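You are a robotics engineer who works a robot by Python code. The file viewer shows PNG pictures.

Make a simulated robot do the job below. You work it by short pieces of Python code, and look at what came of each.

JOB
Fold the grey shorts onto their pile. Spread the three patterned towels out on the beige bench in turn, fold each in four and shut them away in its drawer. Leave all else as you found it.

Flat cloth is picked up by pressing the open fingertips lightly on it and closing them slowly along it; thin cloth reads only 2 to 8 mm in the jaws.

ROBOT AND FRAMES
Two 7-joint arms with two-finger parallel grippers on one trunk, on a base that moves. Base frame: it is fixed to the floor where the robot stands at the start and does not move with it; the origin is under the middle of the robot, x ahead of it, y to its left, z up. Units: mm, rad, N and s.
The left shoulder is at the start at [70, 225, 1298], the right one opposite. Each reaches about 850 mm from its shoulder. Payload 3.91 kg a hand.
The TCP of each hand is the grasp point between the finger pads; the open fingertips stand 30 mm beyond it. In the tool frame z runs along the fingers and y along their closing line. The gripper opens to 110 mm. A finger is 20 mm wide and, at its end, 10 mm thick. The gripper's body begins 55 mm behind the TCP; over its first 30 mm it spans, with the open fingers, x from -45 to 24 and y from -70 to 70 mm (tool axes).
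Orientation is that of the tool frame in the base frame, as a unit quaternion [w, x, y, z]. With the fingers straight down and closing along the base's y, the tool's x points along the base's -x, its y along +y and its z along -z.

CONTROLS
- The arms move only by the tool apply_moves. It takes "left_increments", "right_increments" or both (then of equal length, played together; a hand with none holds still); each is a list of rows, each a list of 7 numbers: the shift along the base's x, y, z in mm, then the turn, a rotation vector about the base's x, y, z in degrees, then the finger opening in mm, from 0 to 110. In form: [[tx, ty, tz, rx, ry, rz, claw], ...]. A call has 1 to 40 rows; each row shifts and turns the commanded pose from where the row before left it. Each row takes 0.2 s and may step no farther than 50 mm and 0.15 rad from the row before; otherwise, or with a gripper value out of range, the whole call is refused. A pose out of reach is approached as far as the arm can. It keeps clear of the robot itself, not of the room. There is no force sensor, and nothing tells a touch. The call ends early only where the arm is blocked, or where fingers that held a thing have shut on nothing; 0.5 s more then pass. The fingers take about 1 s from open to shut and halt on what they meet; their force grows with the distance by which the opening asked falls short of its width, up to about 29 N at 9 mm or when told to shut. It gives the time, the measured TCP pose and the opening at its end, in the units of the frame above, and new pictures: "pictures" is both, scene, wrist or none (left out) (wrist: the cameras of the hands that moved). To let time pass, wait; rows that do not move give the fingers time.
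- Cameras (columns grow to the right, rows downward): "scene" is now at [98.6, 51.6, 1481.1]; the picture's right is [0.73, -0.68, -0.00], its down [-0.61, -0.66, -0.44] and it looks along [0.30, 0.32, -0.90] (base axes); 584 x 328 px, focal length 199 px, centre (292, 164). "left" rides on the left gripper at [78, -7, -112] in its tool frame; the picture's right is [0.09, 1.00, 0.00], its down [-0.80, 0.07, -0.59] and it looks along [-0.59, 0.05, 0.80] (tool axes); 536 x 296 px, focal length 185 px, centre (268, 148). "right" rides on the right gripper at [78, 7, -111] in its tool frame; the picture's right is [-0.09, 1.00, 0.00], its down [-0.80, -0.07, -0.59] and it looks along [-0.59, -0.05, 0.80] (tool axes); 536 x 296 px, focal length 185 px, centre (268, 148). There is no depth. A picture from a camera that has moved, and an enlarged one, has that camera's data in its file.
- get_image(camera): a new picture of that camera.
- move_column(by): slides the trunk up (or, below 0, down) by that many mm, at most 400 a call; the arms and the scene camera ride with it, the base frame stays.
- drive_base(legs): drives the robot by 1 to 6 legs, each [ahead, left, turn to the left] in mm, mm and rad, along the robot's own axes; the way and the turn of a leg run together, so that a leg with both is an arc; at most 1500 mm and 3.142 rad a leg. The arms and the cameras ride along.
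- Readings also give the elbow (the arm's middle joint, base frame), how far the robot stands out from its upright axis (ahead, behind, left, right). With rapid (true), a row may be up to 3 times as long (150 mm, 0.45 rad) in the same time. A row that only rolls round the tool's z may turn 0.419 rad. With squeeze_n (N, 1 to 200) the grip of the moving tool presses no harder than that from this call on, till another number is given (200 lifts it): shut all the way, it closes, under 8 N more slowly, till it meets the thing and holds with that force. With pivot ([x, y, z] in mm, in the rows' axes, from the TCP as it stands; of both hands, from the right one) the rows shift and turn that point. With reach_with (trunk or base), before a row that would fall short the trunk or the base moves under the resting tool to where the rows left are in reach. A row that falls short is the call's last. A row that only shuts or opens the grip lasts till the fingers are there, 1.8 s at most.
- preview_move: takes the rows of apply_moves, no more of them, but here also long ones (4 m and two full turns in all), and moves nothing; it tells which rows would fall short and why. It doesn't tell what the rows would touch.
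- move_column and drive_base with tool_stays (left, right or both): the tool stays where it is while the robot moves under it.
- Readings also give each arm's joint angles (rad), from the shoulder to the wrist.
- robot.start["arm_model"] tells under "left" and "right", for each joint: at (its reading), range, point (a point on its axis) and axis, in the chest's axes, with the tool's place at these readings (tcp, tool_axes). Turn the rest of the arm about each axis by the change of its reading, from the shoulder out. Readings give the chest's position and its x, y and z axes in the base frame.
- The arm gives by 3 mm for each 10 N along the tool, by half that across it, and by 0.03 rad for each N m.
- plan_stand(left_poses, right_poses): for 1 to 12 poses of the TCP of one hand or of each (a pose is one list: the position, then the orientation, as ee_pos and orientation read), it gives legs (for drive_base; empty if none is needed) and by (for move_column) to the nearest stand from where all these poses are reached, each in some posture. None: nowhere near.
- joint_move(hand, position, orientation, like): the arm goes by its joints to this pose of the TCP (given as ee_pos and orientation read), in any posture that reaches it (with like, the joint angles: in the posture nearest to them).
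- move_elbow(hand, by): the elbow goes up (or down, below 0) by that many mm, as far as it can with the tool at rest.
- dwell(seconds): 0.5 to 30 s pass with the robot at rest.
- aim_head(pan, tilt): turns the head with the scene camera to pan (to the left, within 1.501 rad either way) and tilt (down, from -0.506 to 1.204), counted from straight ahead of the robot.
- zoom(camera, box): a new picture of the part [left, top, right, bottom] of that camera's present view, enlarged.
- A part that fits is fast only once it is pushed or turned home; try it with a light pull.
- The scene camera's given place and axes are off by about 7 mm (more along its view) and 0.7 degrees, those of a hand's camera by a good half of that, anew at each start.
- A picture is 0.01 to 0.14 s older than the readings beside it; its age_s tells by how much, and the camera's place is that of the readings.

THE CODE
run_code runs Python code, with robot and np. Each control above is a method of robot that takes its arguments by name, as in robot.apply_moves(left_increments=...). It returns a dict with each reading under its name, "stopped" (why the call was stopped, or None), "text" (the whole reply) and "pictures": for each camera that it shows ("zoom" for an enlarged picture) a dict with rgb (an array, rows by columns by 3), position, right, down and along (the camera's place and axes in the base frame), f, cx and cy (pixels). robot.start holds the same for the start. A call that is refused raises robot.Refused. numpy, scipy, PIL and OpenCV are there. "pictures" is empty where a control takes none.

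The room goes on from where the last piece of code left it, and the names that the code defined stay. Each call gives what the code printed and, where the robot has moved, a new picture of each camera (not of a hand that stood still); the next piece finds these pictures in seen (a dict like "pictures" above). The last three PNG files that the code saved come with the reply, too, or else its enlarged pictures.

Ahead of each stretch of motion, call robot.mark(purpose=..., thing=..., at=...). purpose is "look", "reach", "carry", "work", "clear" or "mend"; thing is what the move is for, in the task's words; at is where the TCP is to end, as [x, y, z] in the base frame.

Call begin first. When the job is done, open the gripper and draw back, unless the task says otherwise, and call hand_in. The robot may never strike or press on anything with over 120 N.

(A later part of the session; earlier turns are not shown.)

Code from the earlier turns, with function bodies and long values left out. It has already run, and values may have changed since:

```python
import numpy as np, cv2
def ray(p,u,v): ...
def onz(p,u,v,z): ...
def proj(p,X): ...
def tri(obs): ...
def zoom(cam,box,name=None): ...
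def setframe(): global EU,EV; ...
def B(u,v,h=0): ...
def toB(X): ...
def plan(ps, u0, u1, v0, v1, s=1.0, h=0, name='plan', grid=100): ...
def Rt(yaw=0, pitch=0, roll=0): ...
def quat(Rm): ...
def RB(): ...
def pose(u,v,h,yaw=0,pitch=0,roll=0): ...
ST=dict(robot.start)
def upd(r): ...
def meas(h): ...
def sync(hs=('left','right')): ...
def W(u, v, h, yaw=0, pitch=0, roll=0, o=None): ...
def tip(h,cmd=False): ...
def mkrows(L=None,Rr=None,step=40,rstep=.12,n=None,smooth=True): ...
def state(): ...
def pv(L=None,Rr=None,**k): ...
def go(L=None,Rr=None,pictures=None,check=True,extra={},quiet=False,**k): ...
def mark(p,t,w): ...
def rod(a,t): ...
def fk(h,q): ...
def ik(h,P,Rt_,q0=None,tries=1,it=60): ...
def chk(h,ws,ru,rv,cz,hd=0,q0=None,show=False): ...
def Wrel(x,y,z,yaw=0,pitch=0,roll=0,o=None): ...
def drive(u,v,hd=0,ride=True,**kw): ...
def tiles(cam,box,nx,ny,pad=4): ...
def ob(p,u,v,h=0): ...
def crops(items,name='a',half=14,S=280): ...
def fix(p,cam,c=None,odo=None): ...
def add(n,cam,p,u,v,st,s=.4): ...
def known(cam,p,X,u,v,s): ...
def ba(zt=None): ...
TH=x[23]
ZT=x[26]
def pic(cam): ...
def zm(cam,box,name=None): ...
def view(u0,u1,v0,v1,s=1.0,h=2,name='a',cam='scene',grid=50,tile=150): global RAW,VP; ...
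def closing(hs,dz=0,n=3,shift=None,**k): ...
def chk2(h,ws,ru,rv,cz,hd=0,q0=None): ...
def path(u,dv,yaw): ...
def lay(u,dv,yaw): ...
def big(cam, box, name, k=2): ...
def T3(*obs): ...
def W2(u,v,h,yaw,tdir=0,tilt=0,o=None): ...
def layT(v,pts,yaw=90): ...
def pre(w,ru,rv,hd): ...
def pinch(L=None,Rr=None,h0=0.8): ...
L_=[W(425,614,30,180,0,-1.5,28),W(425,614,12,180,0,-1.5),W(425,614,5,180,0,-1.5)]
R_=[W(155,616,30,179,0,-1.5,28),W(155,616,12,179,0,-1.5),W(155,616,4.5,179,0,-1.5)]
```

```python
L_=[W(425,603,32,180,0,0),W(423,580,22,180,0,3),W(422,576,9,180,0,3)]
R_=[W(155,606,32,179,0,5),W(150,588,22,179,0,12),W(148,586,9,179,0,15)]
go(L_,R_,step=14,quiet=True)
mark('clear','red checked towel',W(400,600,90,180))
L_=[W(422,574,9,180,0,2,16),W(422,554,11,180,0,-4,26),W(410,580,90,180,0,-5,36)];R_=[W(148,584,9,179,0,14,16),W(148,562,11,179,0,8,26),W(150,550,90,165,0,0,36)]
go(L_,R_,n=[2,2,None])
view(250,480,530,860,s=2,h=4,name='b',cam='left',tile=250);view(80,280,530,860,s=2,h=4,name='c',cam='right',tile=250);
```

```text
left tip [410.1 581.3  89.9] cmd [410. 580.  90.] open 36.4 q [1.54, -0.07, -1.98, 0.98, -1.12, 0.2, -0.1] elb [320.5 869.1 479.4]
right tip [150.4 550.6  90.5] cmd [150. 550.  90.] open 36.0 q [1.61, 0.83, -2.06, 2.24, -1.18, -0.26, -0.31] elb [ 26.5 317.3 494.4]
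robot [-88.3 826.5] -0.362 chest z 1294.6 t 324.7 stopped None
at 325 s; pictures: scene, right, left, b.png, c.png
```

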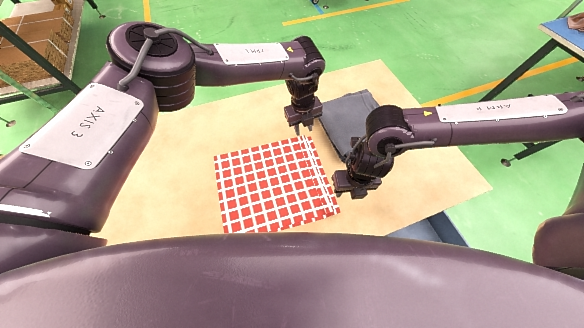

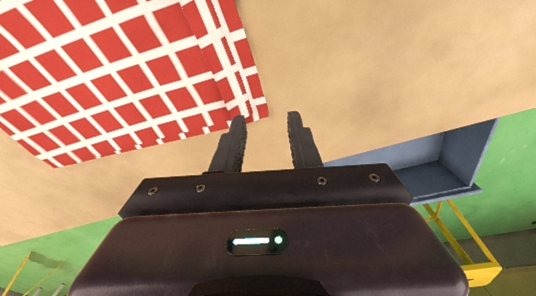

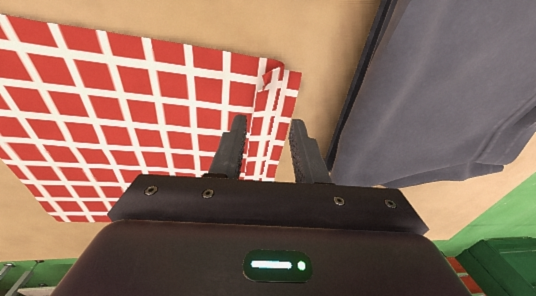

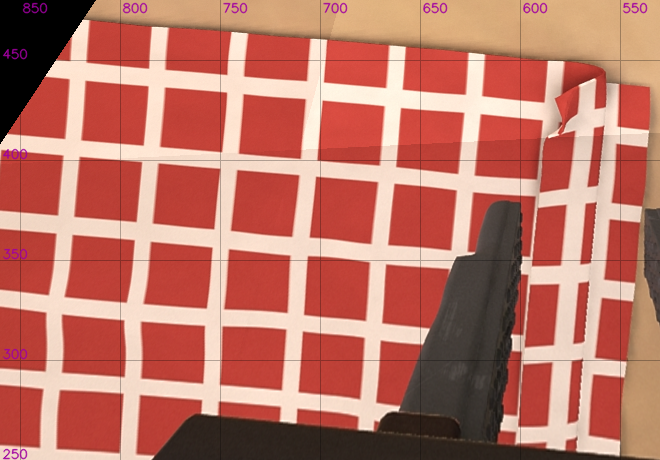

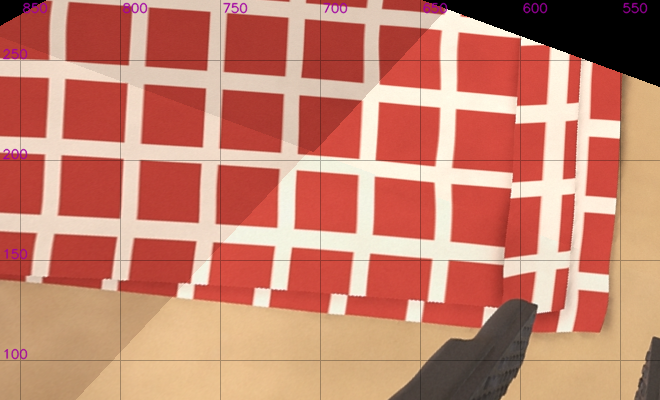

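```python
mark('mend','red checked towel',W(390,568,10,176))
L_=[W(388,585,30,176,0,-1.5,28),W(388,585,12,176,0,-1.5),W(388,585,5,176,0,-1.5)]
R_=[W(178,600,30,176,0,-1.5,28),W(178,600,12,176,0,-1.5),W(178,600,4.5,176,0,-1.5)]
go(L_,R_,step=[40,30,6],quiet=True)
closing(['left','right'],n=4,shift={'left':-9*EV,'right':-9*EV})
if min(ST['left_opening'],ST['right_opening'])>1:
    go([W(391,580,25,176,0,0),W(392,588,55,176,0,5)],[W(175,595,25,176,0,3),W(173,603,55,176,0,12)],step=14)
zm('right',[170,0,380,130],'b');zm('left',[170,40,380,170],'c');
```

```text
left tip [387.  577.    6.2] cmd [388. 576.   5.] open 2.2 q [1.36, -0.24, -2.11, 0.72, -1.06, 0.22, -0.2] elb [285.4 829.4 426.4]
right tip [179.3 591.6   5.6] cmd [178.  591.    4.5] open 2.0 q [1.43, 0.53, -2.13, 1.96, -1.04, -0.36, -0.49] elb [ 95.  368.6 447.4]
robot [-88.3 826.5] -0.362 chest z 1294.0 t 328.3 stopped None
left tip [390.6 588.9  54.8] cmd [392. 588.  55.] open 2.0 q [1.46, -0.3, -2.12, 0.68, -1.24, 0.3, -0.22] elb [278.6 813.3 453.4]
right tip [175.2 603.9  56. ] cmd [173. 603.  55.] open 2.0 q [1.5, 0.78, -2.07, 2.1, -0.94, -0.19, -0.64] elb [ 37.9 324.5 470.4]
robot [-88.3 826.6] -0.362 chest z 1294.0 t 330.0 stopped None
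at 330 s; pictures: scene, right, left, b.png, c.png
```

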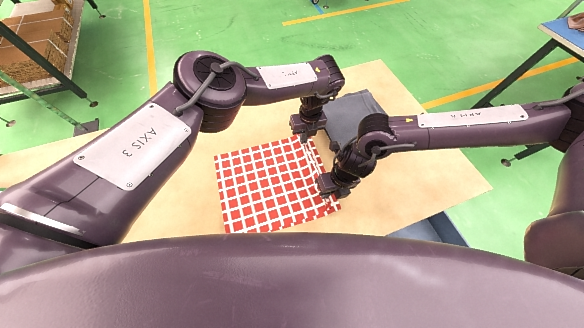

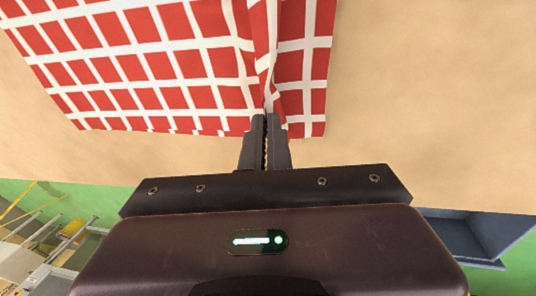

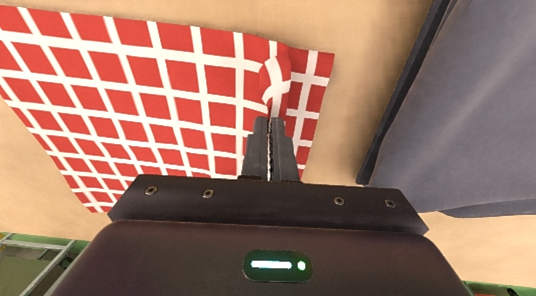

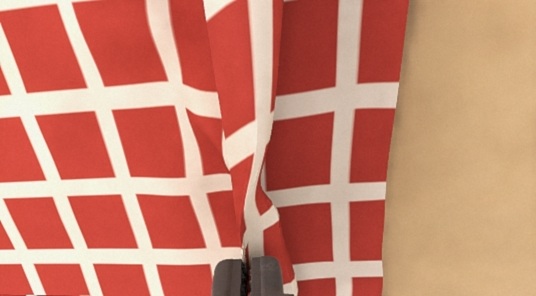

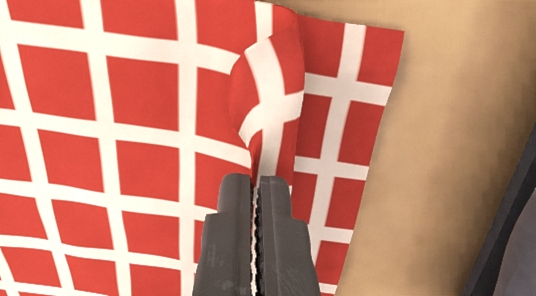

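```python
go([W(391,576,35,176,0,5),W(390,572,12,176,0,5)],[W(171,594,35,176,0,14),W(169,590,12,176,0,18)],step=14,quiet=True)
mark('clear','red checked towel',W(300,900,90,200))
L_=[W(390,570,10,176,0,4,16),W(390,552,8,176,0,-2,28),W(385,556,60,180,0,-5,36),W(330,800,90,230,0,0,46)]
R_=[W(169,588,10,176,0,16,16),W(169,568,8,176,0,6,28),W(172,562,60,165,0,0,36),W(250,560,90,120,0,0,46)]
go(L_,R_,n=[2,2,None,None])
view(250,490,500,1000,s=2,h=4,name='b',cam='left',tile=250);view(80,490,500,1000,s=2,h=4,name='c');
```

```text
Traceback (most recent call last):
  File "code101", line 2, in <module>
    go([W(391,576,35,176,0,5),W(390,572,12,176,0,5)],[W(171,594,35,176,0,14),W(169,590,12,176,0,18)],step=14,quiet=True)
    ~~^^^^^^^^^^^^^^^^^^^^^^^^^^^^^^^^^^^^^^^^^^^^^^^^^^^^^^^^^^^^^^^^^^^^^^^^^^^^^^^^^^^^^^^^^^^^^^^^^^^^^^^^^^^^^^^^^^
  File "code10", line 65, in go
    raise Exception('NOT RUN (from row %d of %d): '%(i,N)+t)
Exception: NOT RUN (from row 0 of 4): left hand would fall short: row 3, 4 (row 3: the arm would meet the robot's body; short by 11.0 mm and 0.0 rad; the last pose is in reach with the trunk moved by -100.0 mm; with reach_with the robot looks for a place from which the rows are in reach)
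at 330 s; pictures: scene
```

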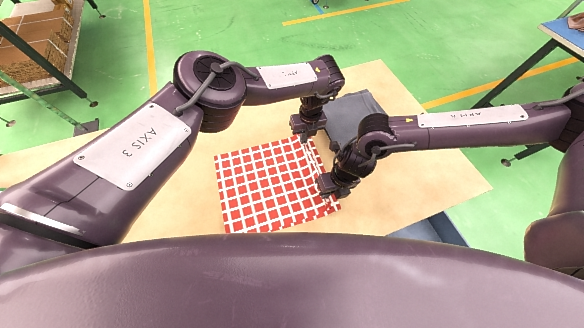

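```python
go([W(391,576,35,176,0,0),W(390,572,12,176,0,-2)],[W(171,594,35,176,0,14),W(169,590,12,176,0,18)],step=14,quiet=True)
mark('clear','red checked towel',W(300,900,90,200))
L_=[W(390,570,10,176,0,-3,16),W(390,552,8,176,0,-8,28),W(385,556,60,180,0,-8,36),W(330,800,90,230,0,0,46)]
R_=[W(169,588,10,176,0,16,16),W(169,568,8,176,0,6,28),W(172,562,60,165,0,0,36),W(250,540,100,120,0,0,46)]
go(L_,R_,n=[2,2,None,None])
view(80,490,500,1000,s=2,h=4,name='c');
```

```text
left tip [329.9 801.1  89.4] cmd [330. 800.  90.] open 46.2 q [1.51, 0.63, -1.88, 1.92, -1.26, -0.17, 0.94] elb [ 348.7 1072.2  475.4]
right tip [250.6 540.5 100. ] cmd [250. 540. 100.] open 45.2 q [1.57, 0.68, -1.92, 1.9, -1.24, -0.12, 0.32] elb [ 67.  340.9 490.4]
robot [-88.3 826.5] -0.362 chest z 1294.8 t 335.7 stopped None
at 336 s; pictures: scene, right, left, c.png
```

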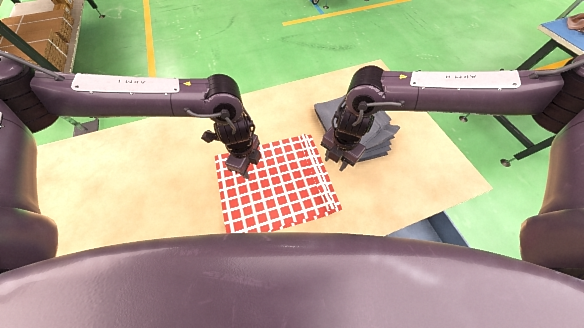

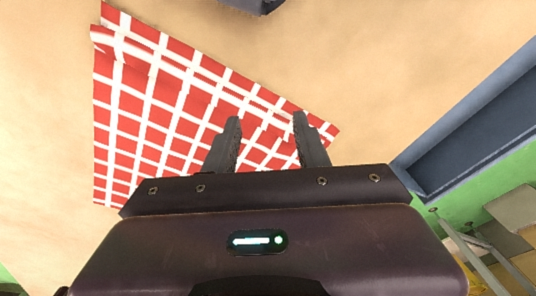

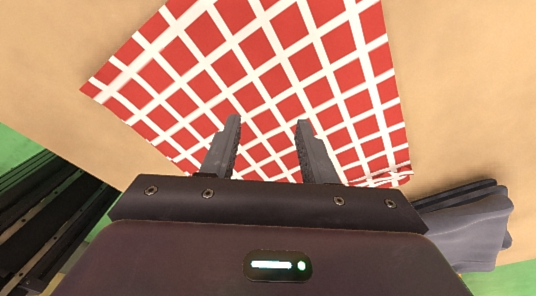

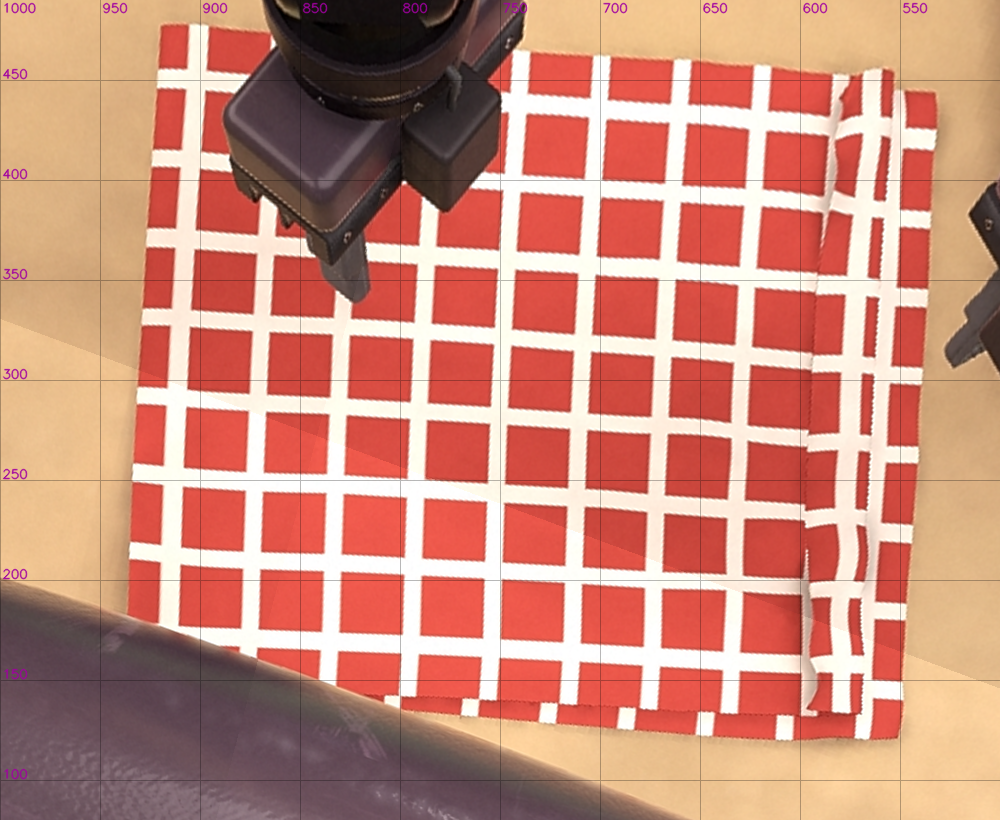

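```python
mark('reach','red checked towel',W(312,905,2,-94.5))
go([W(313,900,50,-94.5,0,0,60)],[W(287,580,50,85.5,0,0,60)])
view(130,490,800,1000,s=2,h=4,name='b',cam='left',tile=250,grid=20)
pinch((313,903,-94.5,60),(287,580,85.5,60),h0={'left':2.2,'right':3.0})
zm('left',[170,40,380,170],'a');zm('right',[170,40,380,170],'c');
```

```text
left tip [313.  901.9  49.7] cmd [313. 900.  50.] open 60.4 q [1.38, 0.97, -1.92, 2.06, -1.17, -0.33, 1.32] elb [ 308.1 1168.3  454.4]
right tip [288.1 581.   50.3] cmd [287. 580.  50.] open 60.9 q [1.4, 0.48, -1.85, 1.66, -1.23, -0.18, 0.89] elb [107.  379.8 444.4]
robot [-88.3 826.5] -0.362 chest z 1294.8 t 338.6 stopped None
left tip [313.5 903.8   3.4] cmd [313.  903.    2.2] open 4.4 q [1.3, 0.93, -1.97, 1.96, -1.04, -0.38, 1.25] elb [ 309.6 1158.9  435.4]
right tip [287.8 581.2   5.3] cmd [287. 580.   3.] open 8.3 q [1.33, 0.45, -1.91, 1.57, -1.12, -0.21, 0.83] elb [109.5 388.5 423.4]
robot [-88.3 826.5] -0.362 chest z 1293.6 t 345.4 stopped None
at 345 s; pictures: scene, right, left, b.png, a.png, c.png
```

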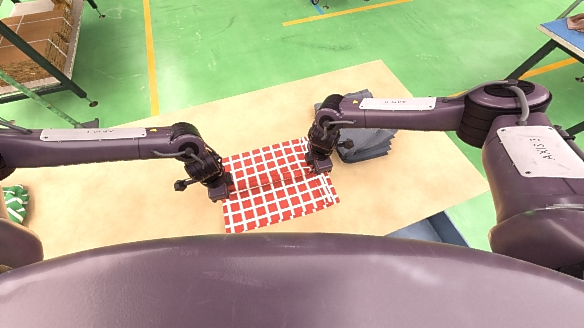

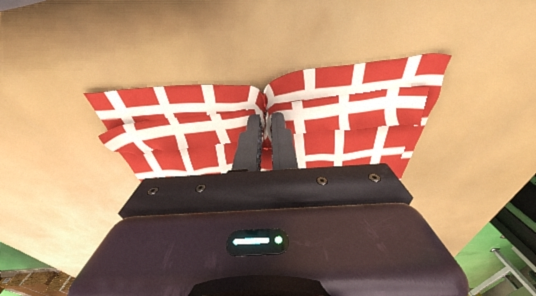

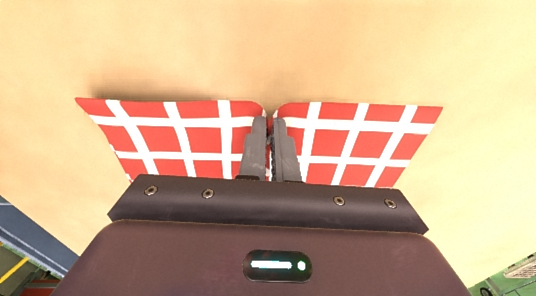

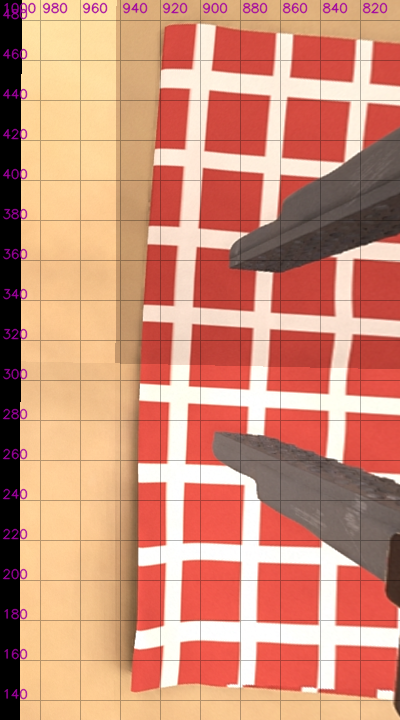

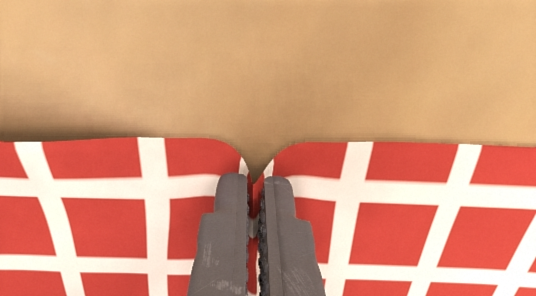

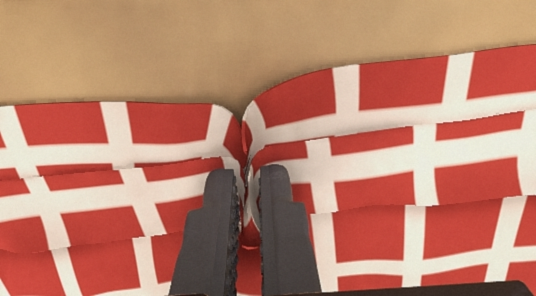

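```python
def drive2(pts):
    X,Y,a=ST['robot x, y, heading'];legs=[]
    for u,v,hd in pts:
        T=B(u,v)[:2]-[X,Y];d=TH+hd-a;c,s=np.cos(a+d/2),np.sin(a+d/2);k=1 if abs(d)<1e-4 else (d/2)/np.sin(d/2)
        legs.append([float(k*(c*T[0]+s*T[1])),float(k*(-s*T[0]+c*T[1])),float(d)]);X,Y=B(u,v)[:2];a+=d
    r=upd(robot.drive_base(legs=legs));sync();state();return r
mark('work','red checked towel',W(330,903,200,-94.5))
go([W(313,904,70,-94.5),W(345,915,190,-99,0)],[W(287,579,70,85.5),W(292,593,190,81,0)],step=30)
zm('left',[120,0,420,170],'a');zm('right',[120,0,420,170],'b')
```

```text
left tip [345.4 916.4 189.8] cmd [345. 915. 190.] open 4.4 q [1.99, 1.05, -2.09, 2.23, -1.32, 0.06, 1.34] elb [ 288.6 1190.9  553.4]
right tip [292.6 593.4 190.8] cmd [292. 593. 190.] open 6.8 q [1.89, 0.45, -1.98, 1.88, -1.23, 0.19, 1.2] elb [106.6 389.  576.4]
robot [-88.3 826.5] -0.362 chest z 1294.4 t 348.2 stopped None
at 349 s; pictures: scene, right, left, a.png, b.png
```

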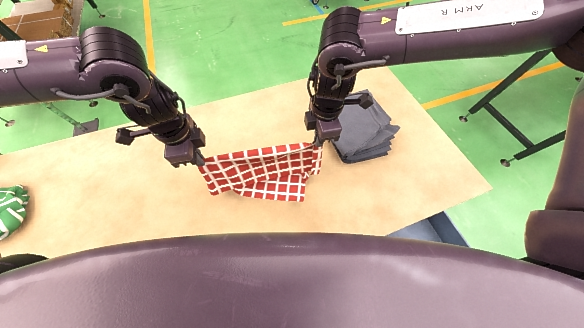

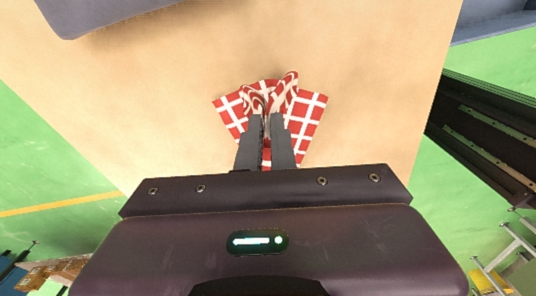

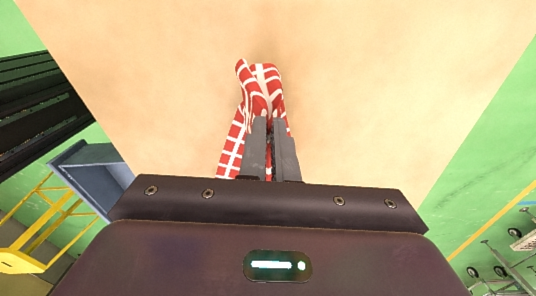

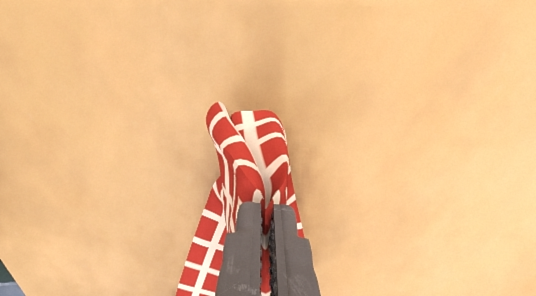

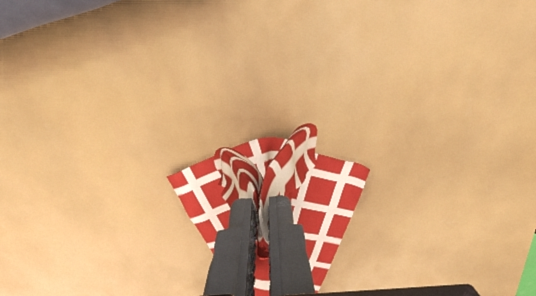

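```python
bs=big('scene',[190,130,335,215],'a');rb=big('right',[195,55,345,175],'b');lb=big('left',[195,45,325,185],'c')
```

```text
at 349 s; pictures: a.png, b.png, c.png
```

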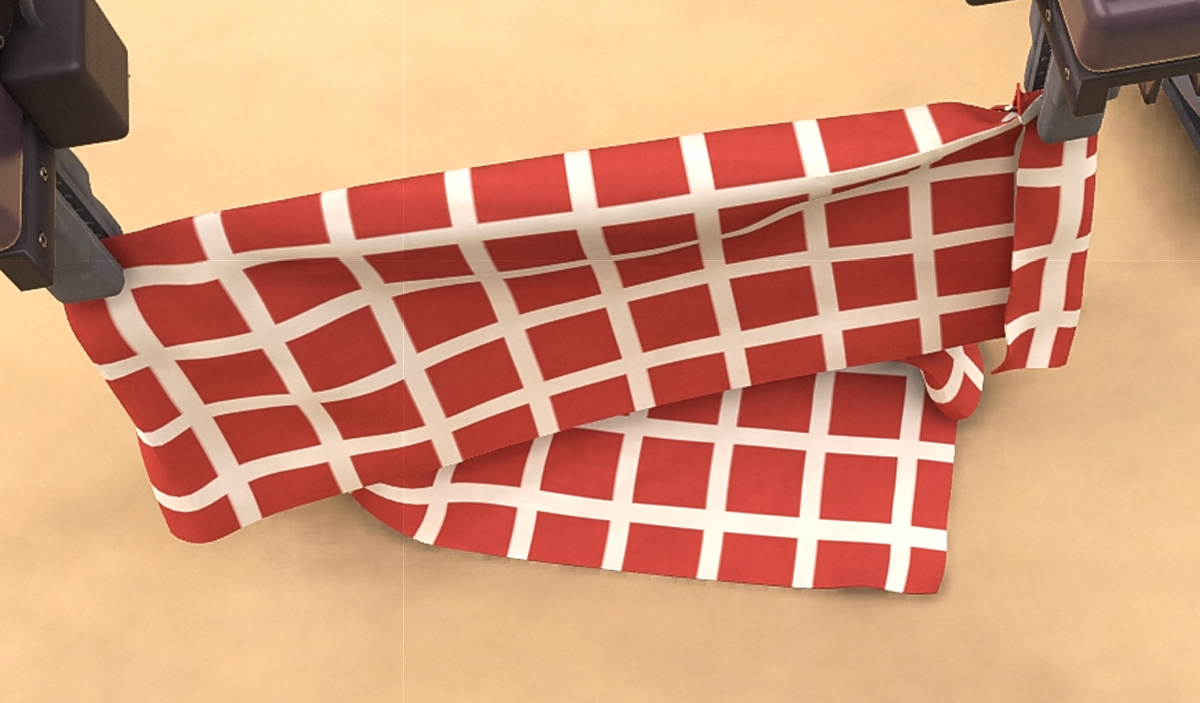

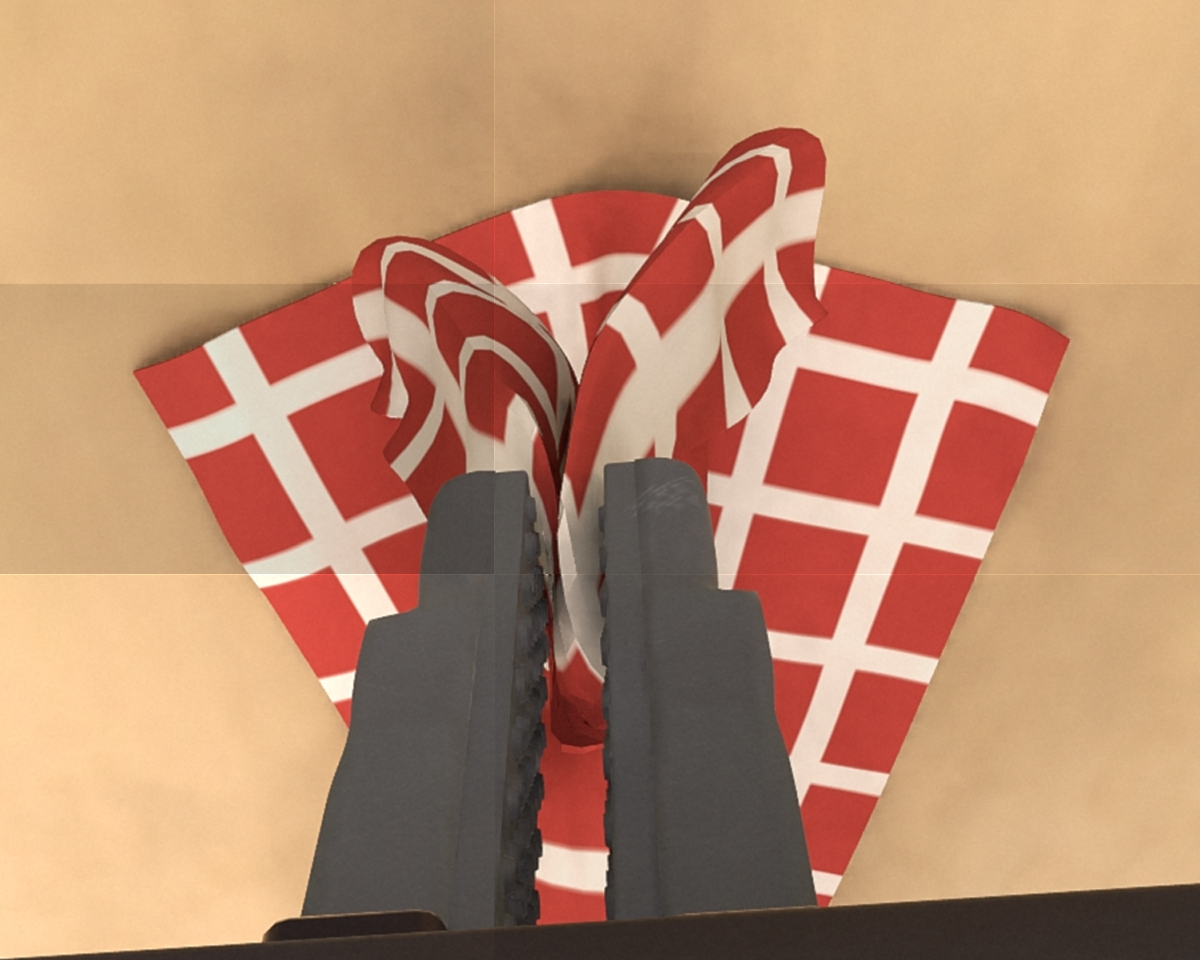

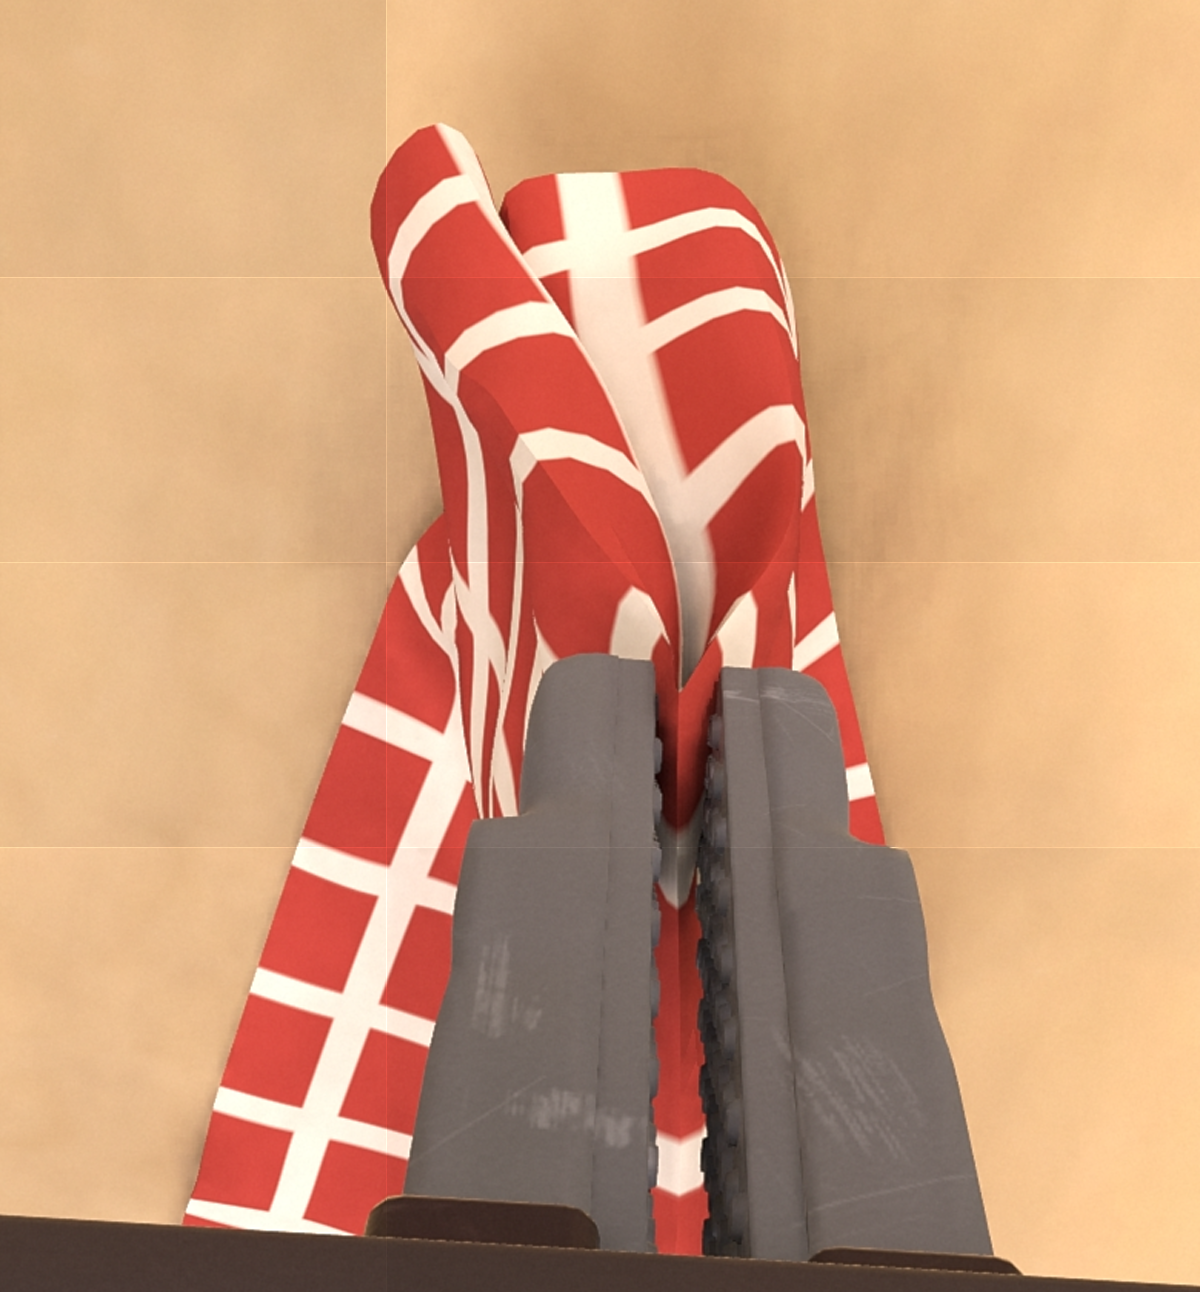

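```python
mark('mend','red checked towel',W(200,620,40,85))
L_=[W(370,930,120,-99,0),W(420,950,50,-99,0),W(422,952,52,-99,0,0,40),W(380,1020,150,-99,5,0,42)]
R_=[W(330,620,130,81,0),W(420,650,55,81,0),W(422,650,57,81,0,0,40),W(300,600,130,81,0,0,42)]
go(L_,R_,n=[None,None,3,None])
view(80,520,500,1050,s=2,h=4,name='c');view(100,380,540,800,s=3,h=3,name='b',cam='right',tile=250,grid=20);
```

```text
left tip [ 378.6 1021.3  151.1] cmd [ 380. 1020.  150.] open 40.5 q [1.88, 1.43, -2.08, 2.17, -1.33, -0.17, 0.92] elb [ 214.  1265.4  503.4]
right tip [299.6 600.2 131.3] cmd [300. 600. 130.] open 40.5 q [1.77, 0.39, -2.05, 1.78, -1.14, 0.1, 1.17] elb [125.5 399.  543.4]
robot [-88.3 826.5] -0.362 chest z 1294.1 t 353.3 stopped None
at 353 s; pictures: scene, right, left, c.png, b.png
```

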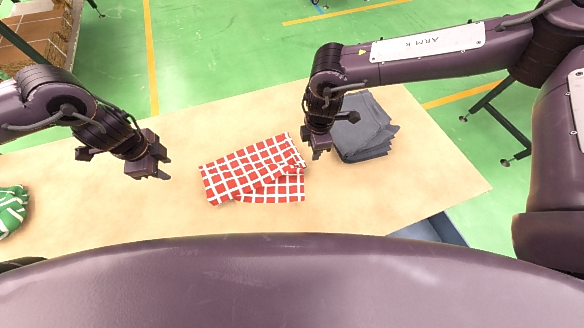

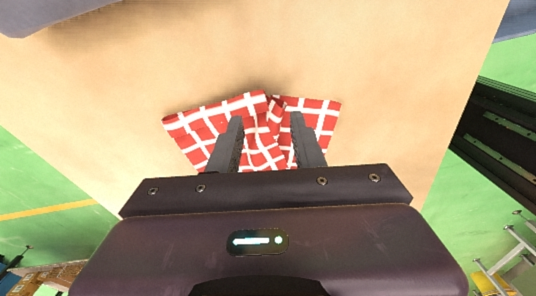

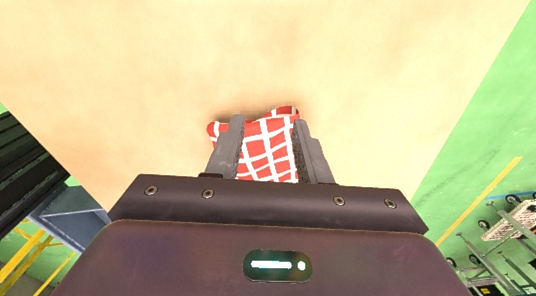

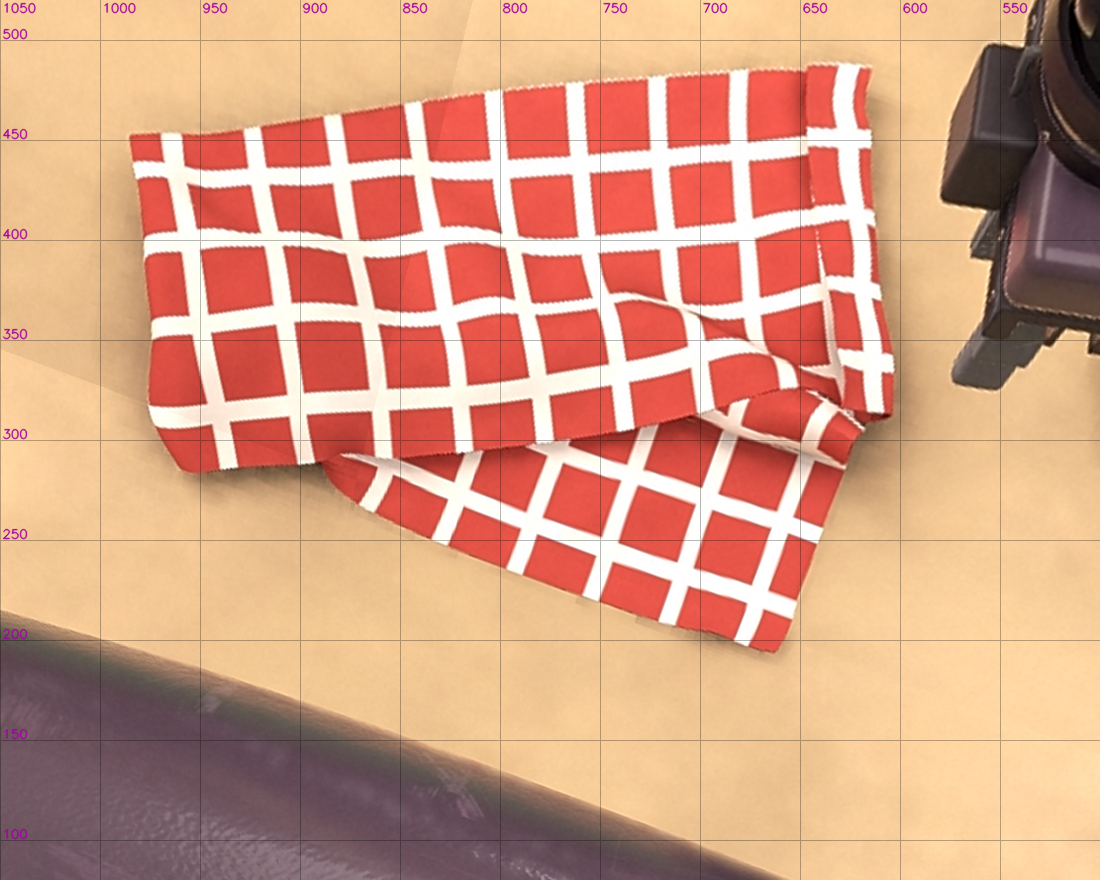

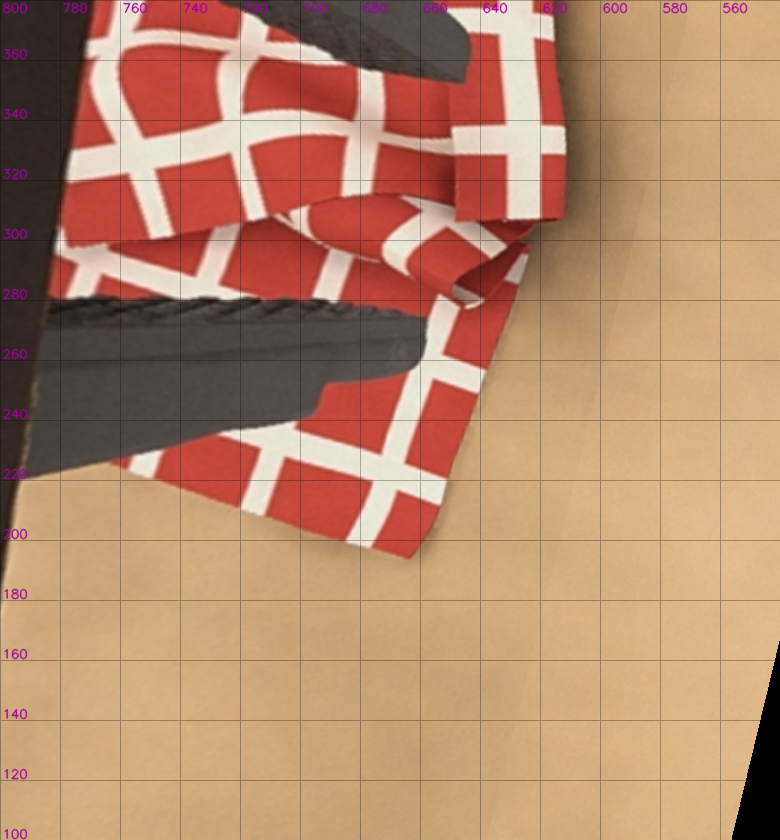

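```python
go(None,[W(225,665,50,72,0,0,36)],quiet=True)
pinch(None,(220,671,72,36))
if ST['right_opening']>1.5:
    mark('mend','red checked towel',W(430,760,790,70,75))
    R_=[W2(260,680,150,72,-20,15),W2(340,720,400,70,-20,48),W2(400,740,620,70,-20,64),W2(420,750,790,70,-20,75)]
    L_=[W(340,1080,160,-99,5),W(300,1130,170,-100,10),None,None]
    t=pv(L_,R_)
    if 'fall short' not in t:
        go(L_,R_);upd(robot.dwell(seconds=1.5));bs=big('scene',[200,40,360,215],'a')
```

```text
left tip [ 378.2 1021.3  151.1] cmd [ 380. 1020.  150.] open 40.5 q [1.88, 1.43, -2.08, 2.17, -1.33, -0.17, 0.92] elb [ 214.  1265.4  504.4]
right tip [221.5 671.5   3. ] cmd [220.  671.    0.8] open 2.2 q [1.46, 0.23, -2.15, 1.79, -0.99, -0.23, 1.48] elb [154.3 437.7 453.4]
robot [-88.3 826.5] -0.362 chest z 1294.0 t 361.2 stopped None
22 rows: every row is in reach
left tip [ 299.8 1132.   169.6] cmd [ 300. 1130.  170.] open 40.5 q [1.48, 2.08, -1.66, 2.43, -1.29, -0.21, 0.5] elb [  30.8 1309.5  505.4]
right tip [420.4 751.  789.9] cmd [420. 750. 790.] open 2.0 q [2.95, -0.16, -1.84, 1.17, -1.33, 0.18, 1.35] elb [-22.8 631.9 782.4]
robot [-88.3 826.5] -0.362 chest z 1294.1 t 366.7 stopped None
at 372 s; pictures: scene, right, left, a.png
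```

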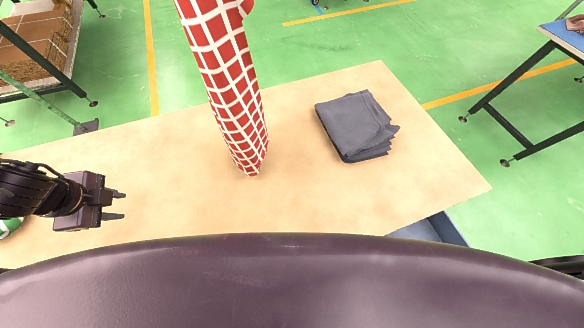

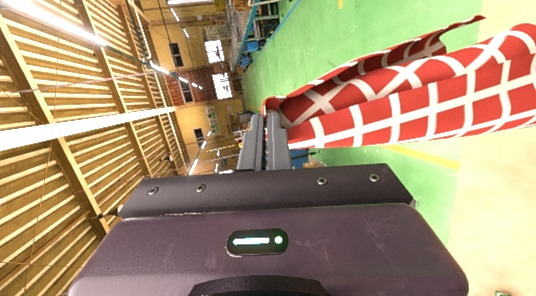

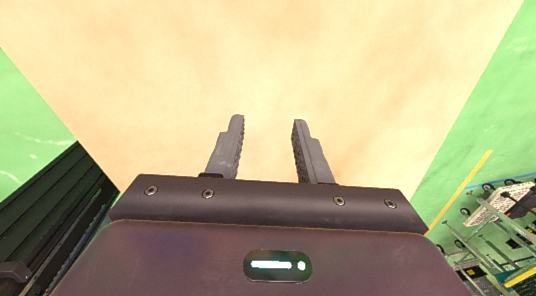

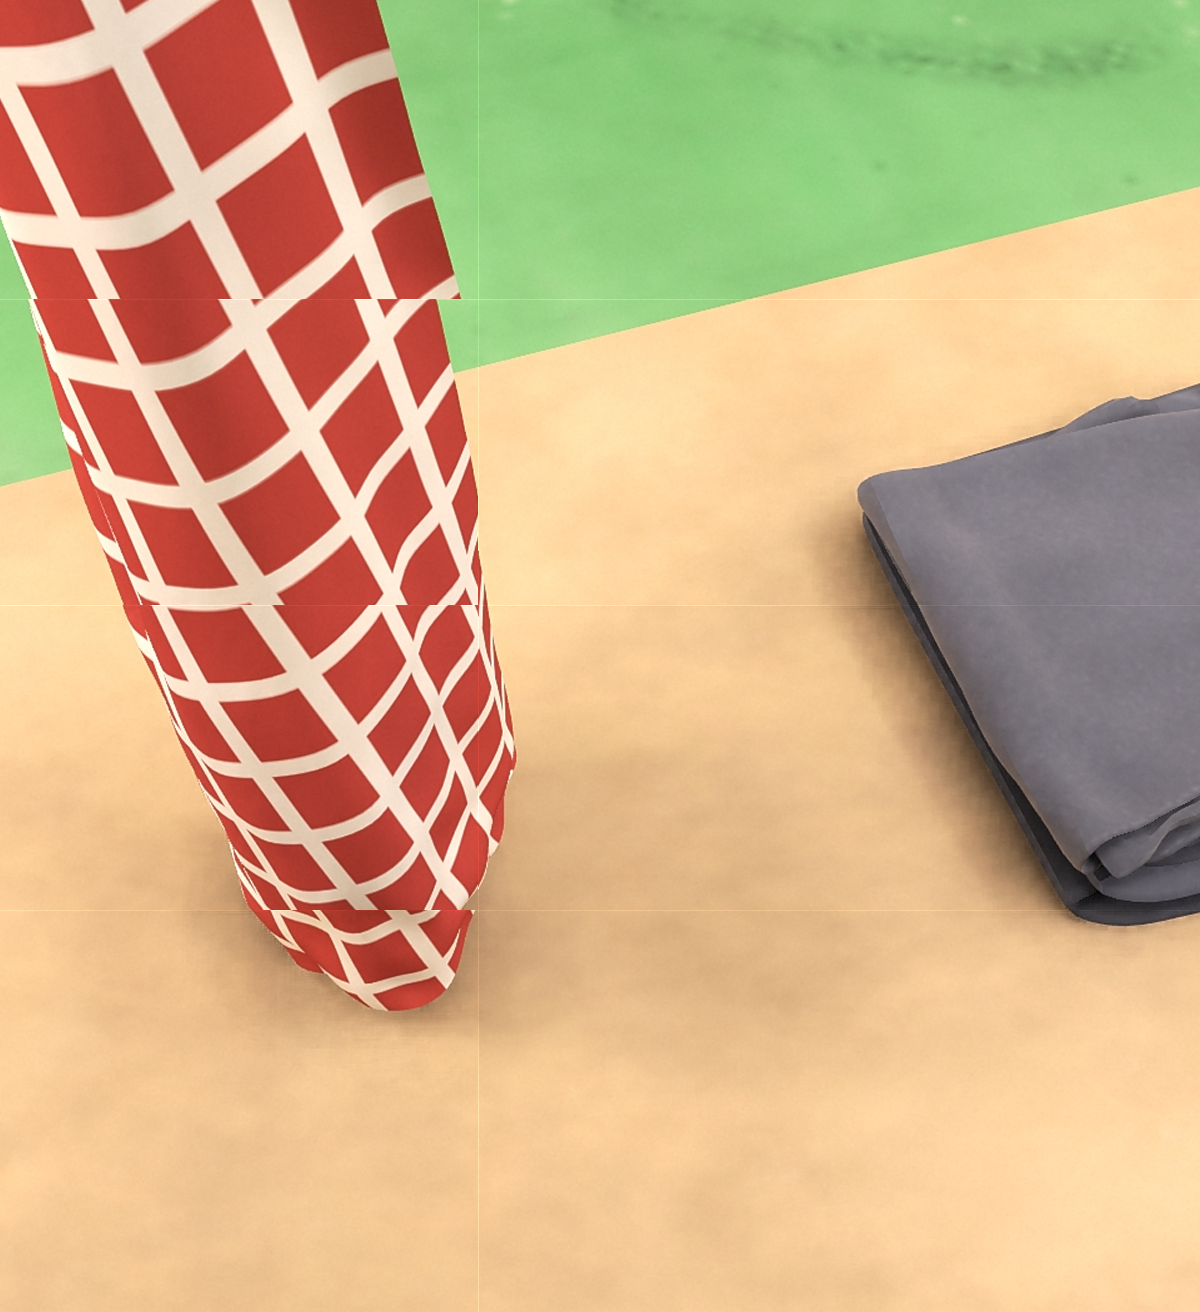

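```python
R_=[W2(370,660,690,70,-20,68),W2(330,560,590,70,-20,62)]
t=pv(None,R_,step=30)
if 'fall short' not in t:
    go(None,R_,step=30);bs=big('scene',[215,110,335,200],'a')
```

```text
10 rows: every row is in reach
left tip [ 299.5 1131.1  170. ] cmd [ 300. 1130.  170.] open 40.5 q [1.48, 2.08, -1.67, 2.42, -1.29, -0.21, 0.5] elb [  29.8 1309.6  505.4]
right tip [330.4 559.6 589.7] cmd [330. 560. 590.] open 2.0 q [2.85, 0.61, -1.87, 2.2, -1.32, 0.02, 1.55] elb [-81.8 414.7 739.4]
robot [-88.3 826.5] -0.362 chest z 1294.0 t 374.7 stopped None
at 378 s; pictures: scene, right, a.png
```

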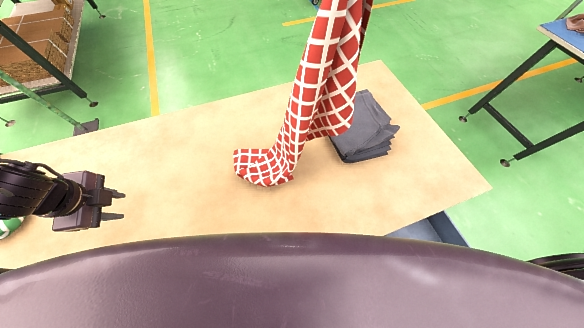

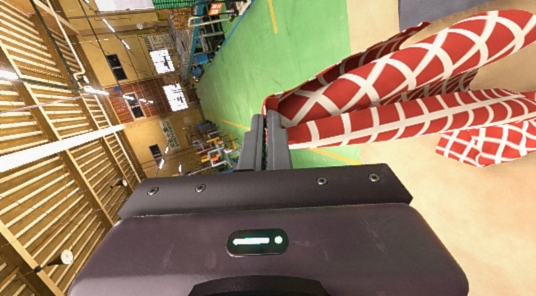

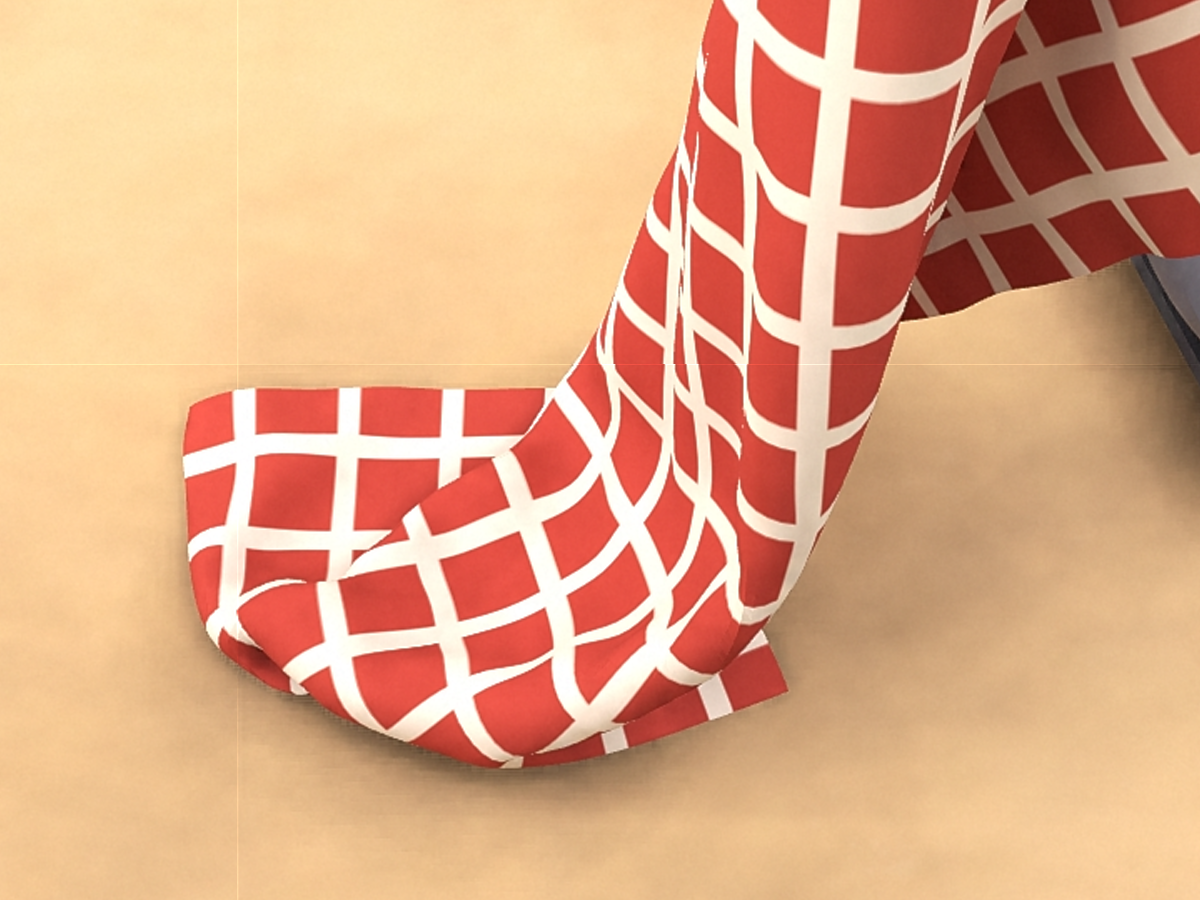

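```python
c=toB(onz(bs,788,692,ZT+3));c1=toB(onz(bs,768,645,ZT+3));c2=toB(onz(bs,612,752,ZT+3));print(c,c1,c2)
mark('mend','red checked towel',W(c[0]+14,c[1]+25,2,0))
go([W(250,950,150,-70,5,0,36)],[W2(490,690,615,70,-20,66)],step=30)
bs=big('scene',[215,110,335,200],'a')
```

```text
[281.3 668.5   3. ] [301.4 668.8   3. ] [281.4 736.2   3. ]
Traceback (most recent call last):
  File "code109", line 4, in <module>
    go([W(250,950,150,-70,5,0,36)],[W2(490,690,615,70,-20,66)],step=30)
    ~~^^^^^^^^^^^^^^^^^^^^^^^^^^^^^^^^^^^^^^^^^^^^^^^^^^^^^^^^^^^^^^^^^
  File "code10", line 65, in go
    raise Exception('NOT RUN (from row %d of %d): '%(i,N)+t)
Exception: NOT RUN (from row 0 of 7): left hand would fall short: row 3, 4, 5, 6, 7 (row 3: joint 4, 5 at its end (1 is at the shoulder); short by 17.0 mm and 0.052 rad; the last pose is in reach with the trunk moved by 50.0 mm; with reach_with the robot looks for a place from which the rows are in reach)
at 379 s; pictures: scene
```

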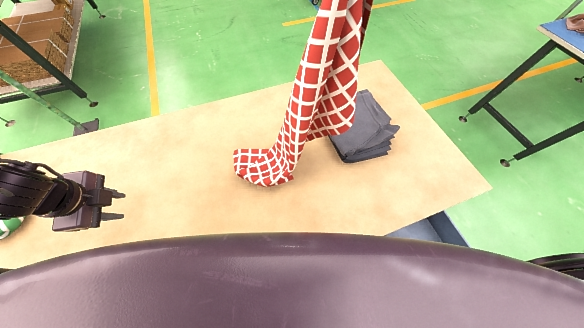

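```python
go([W(300,1040,90,-90,12,0,36)],[W2(490,690,615,70,-20,66)],step=30)
bs=big('scene',[215,110,335,200],'a')
```

```text
left tip [ 299.8 1041.5   89.4] cmd [ 300. 1040.   90.] open 36.4 q [1.35, 1.67, -1.92, 2.4, -1.01, -0.57, 0.94] elb [ 150.1 1295.4  491.4]
right tip [490.4 689.9 615.9] cmd [490. 690. 615.] open 2.0 q [2.65, -0.04, -1.92, 1.49, -1.21, -0.04, 1.53] elb [ 45.  564.7 756.4]
robot [-88.3 826.5] -0.362 chest z 1294.7 t 382.4 stopped None
at 386 s; pictures: scene, right, left, a.png
```

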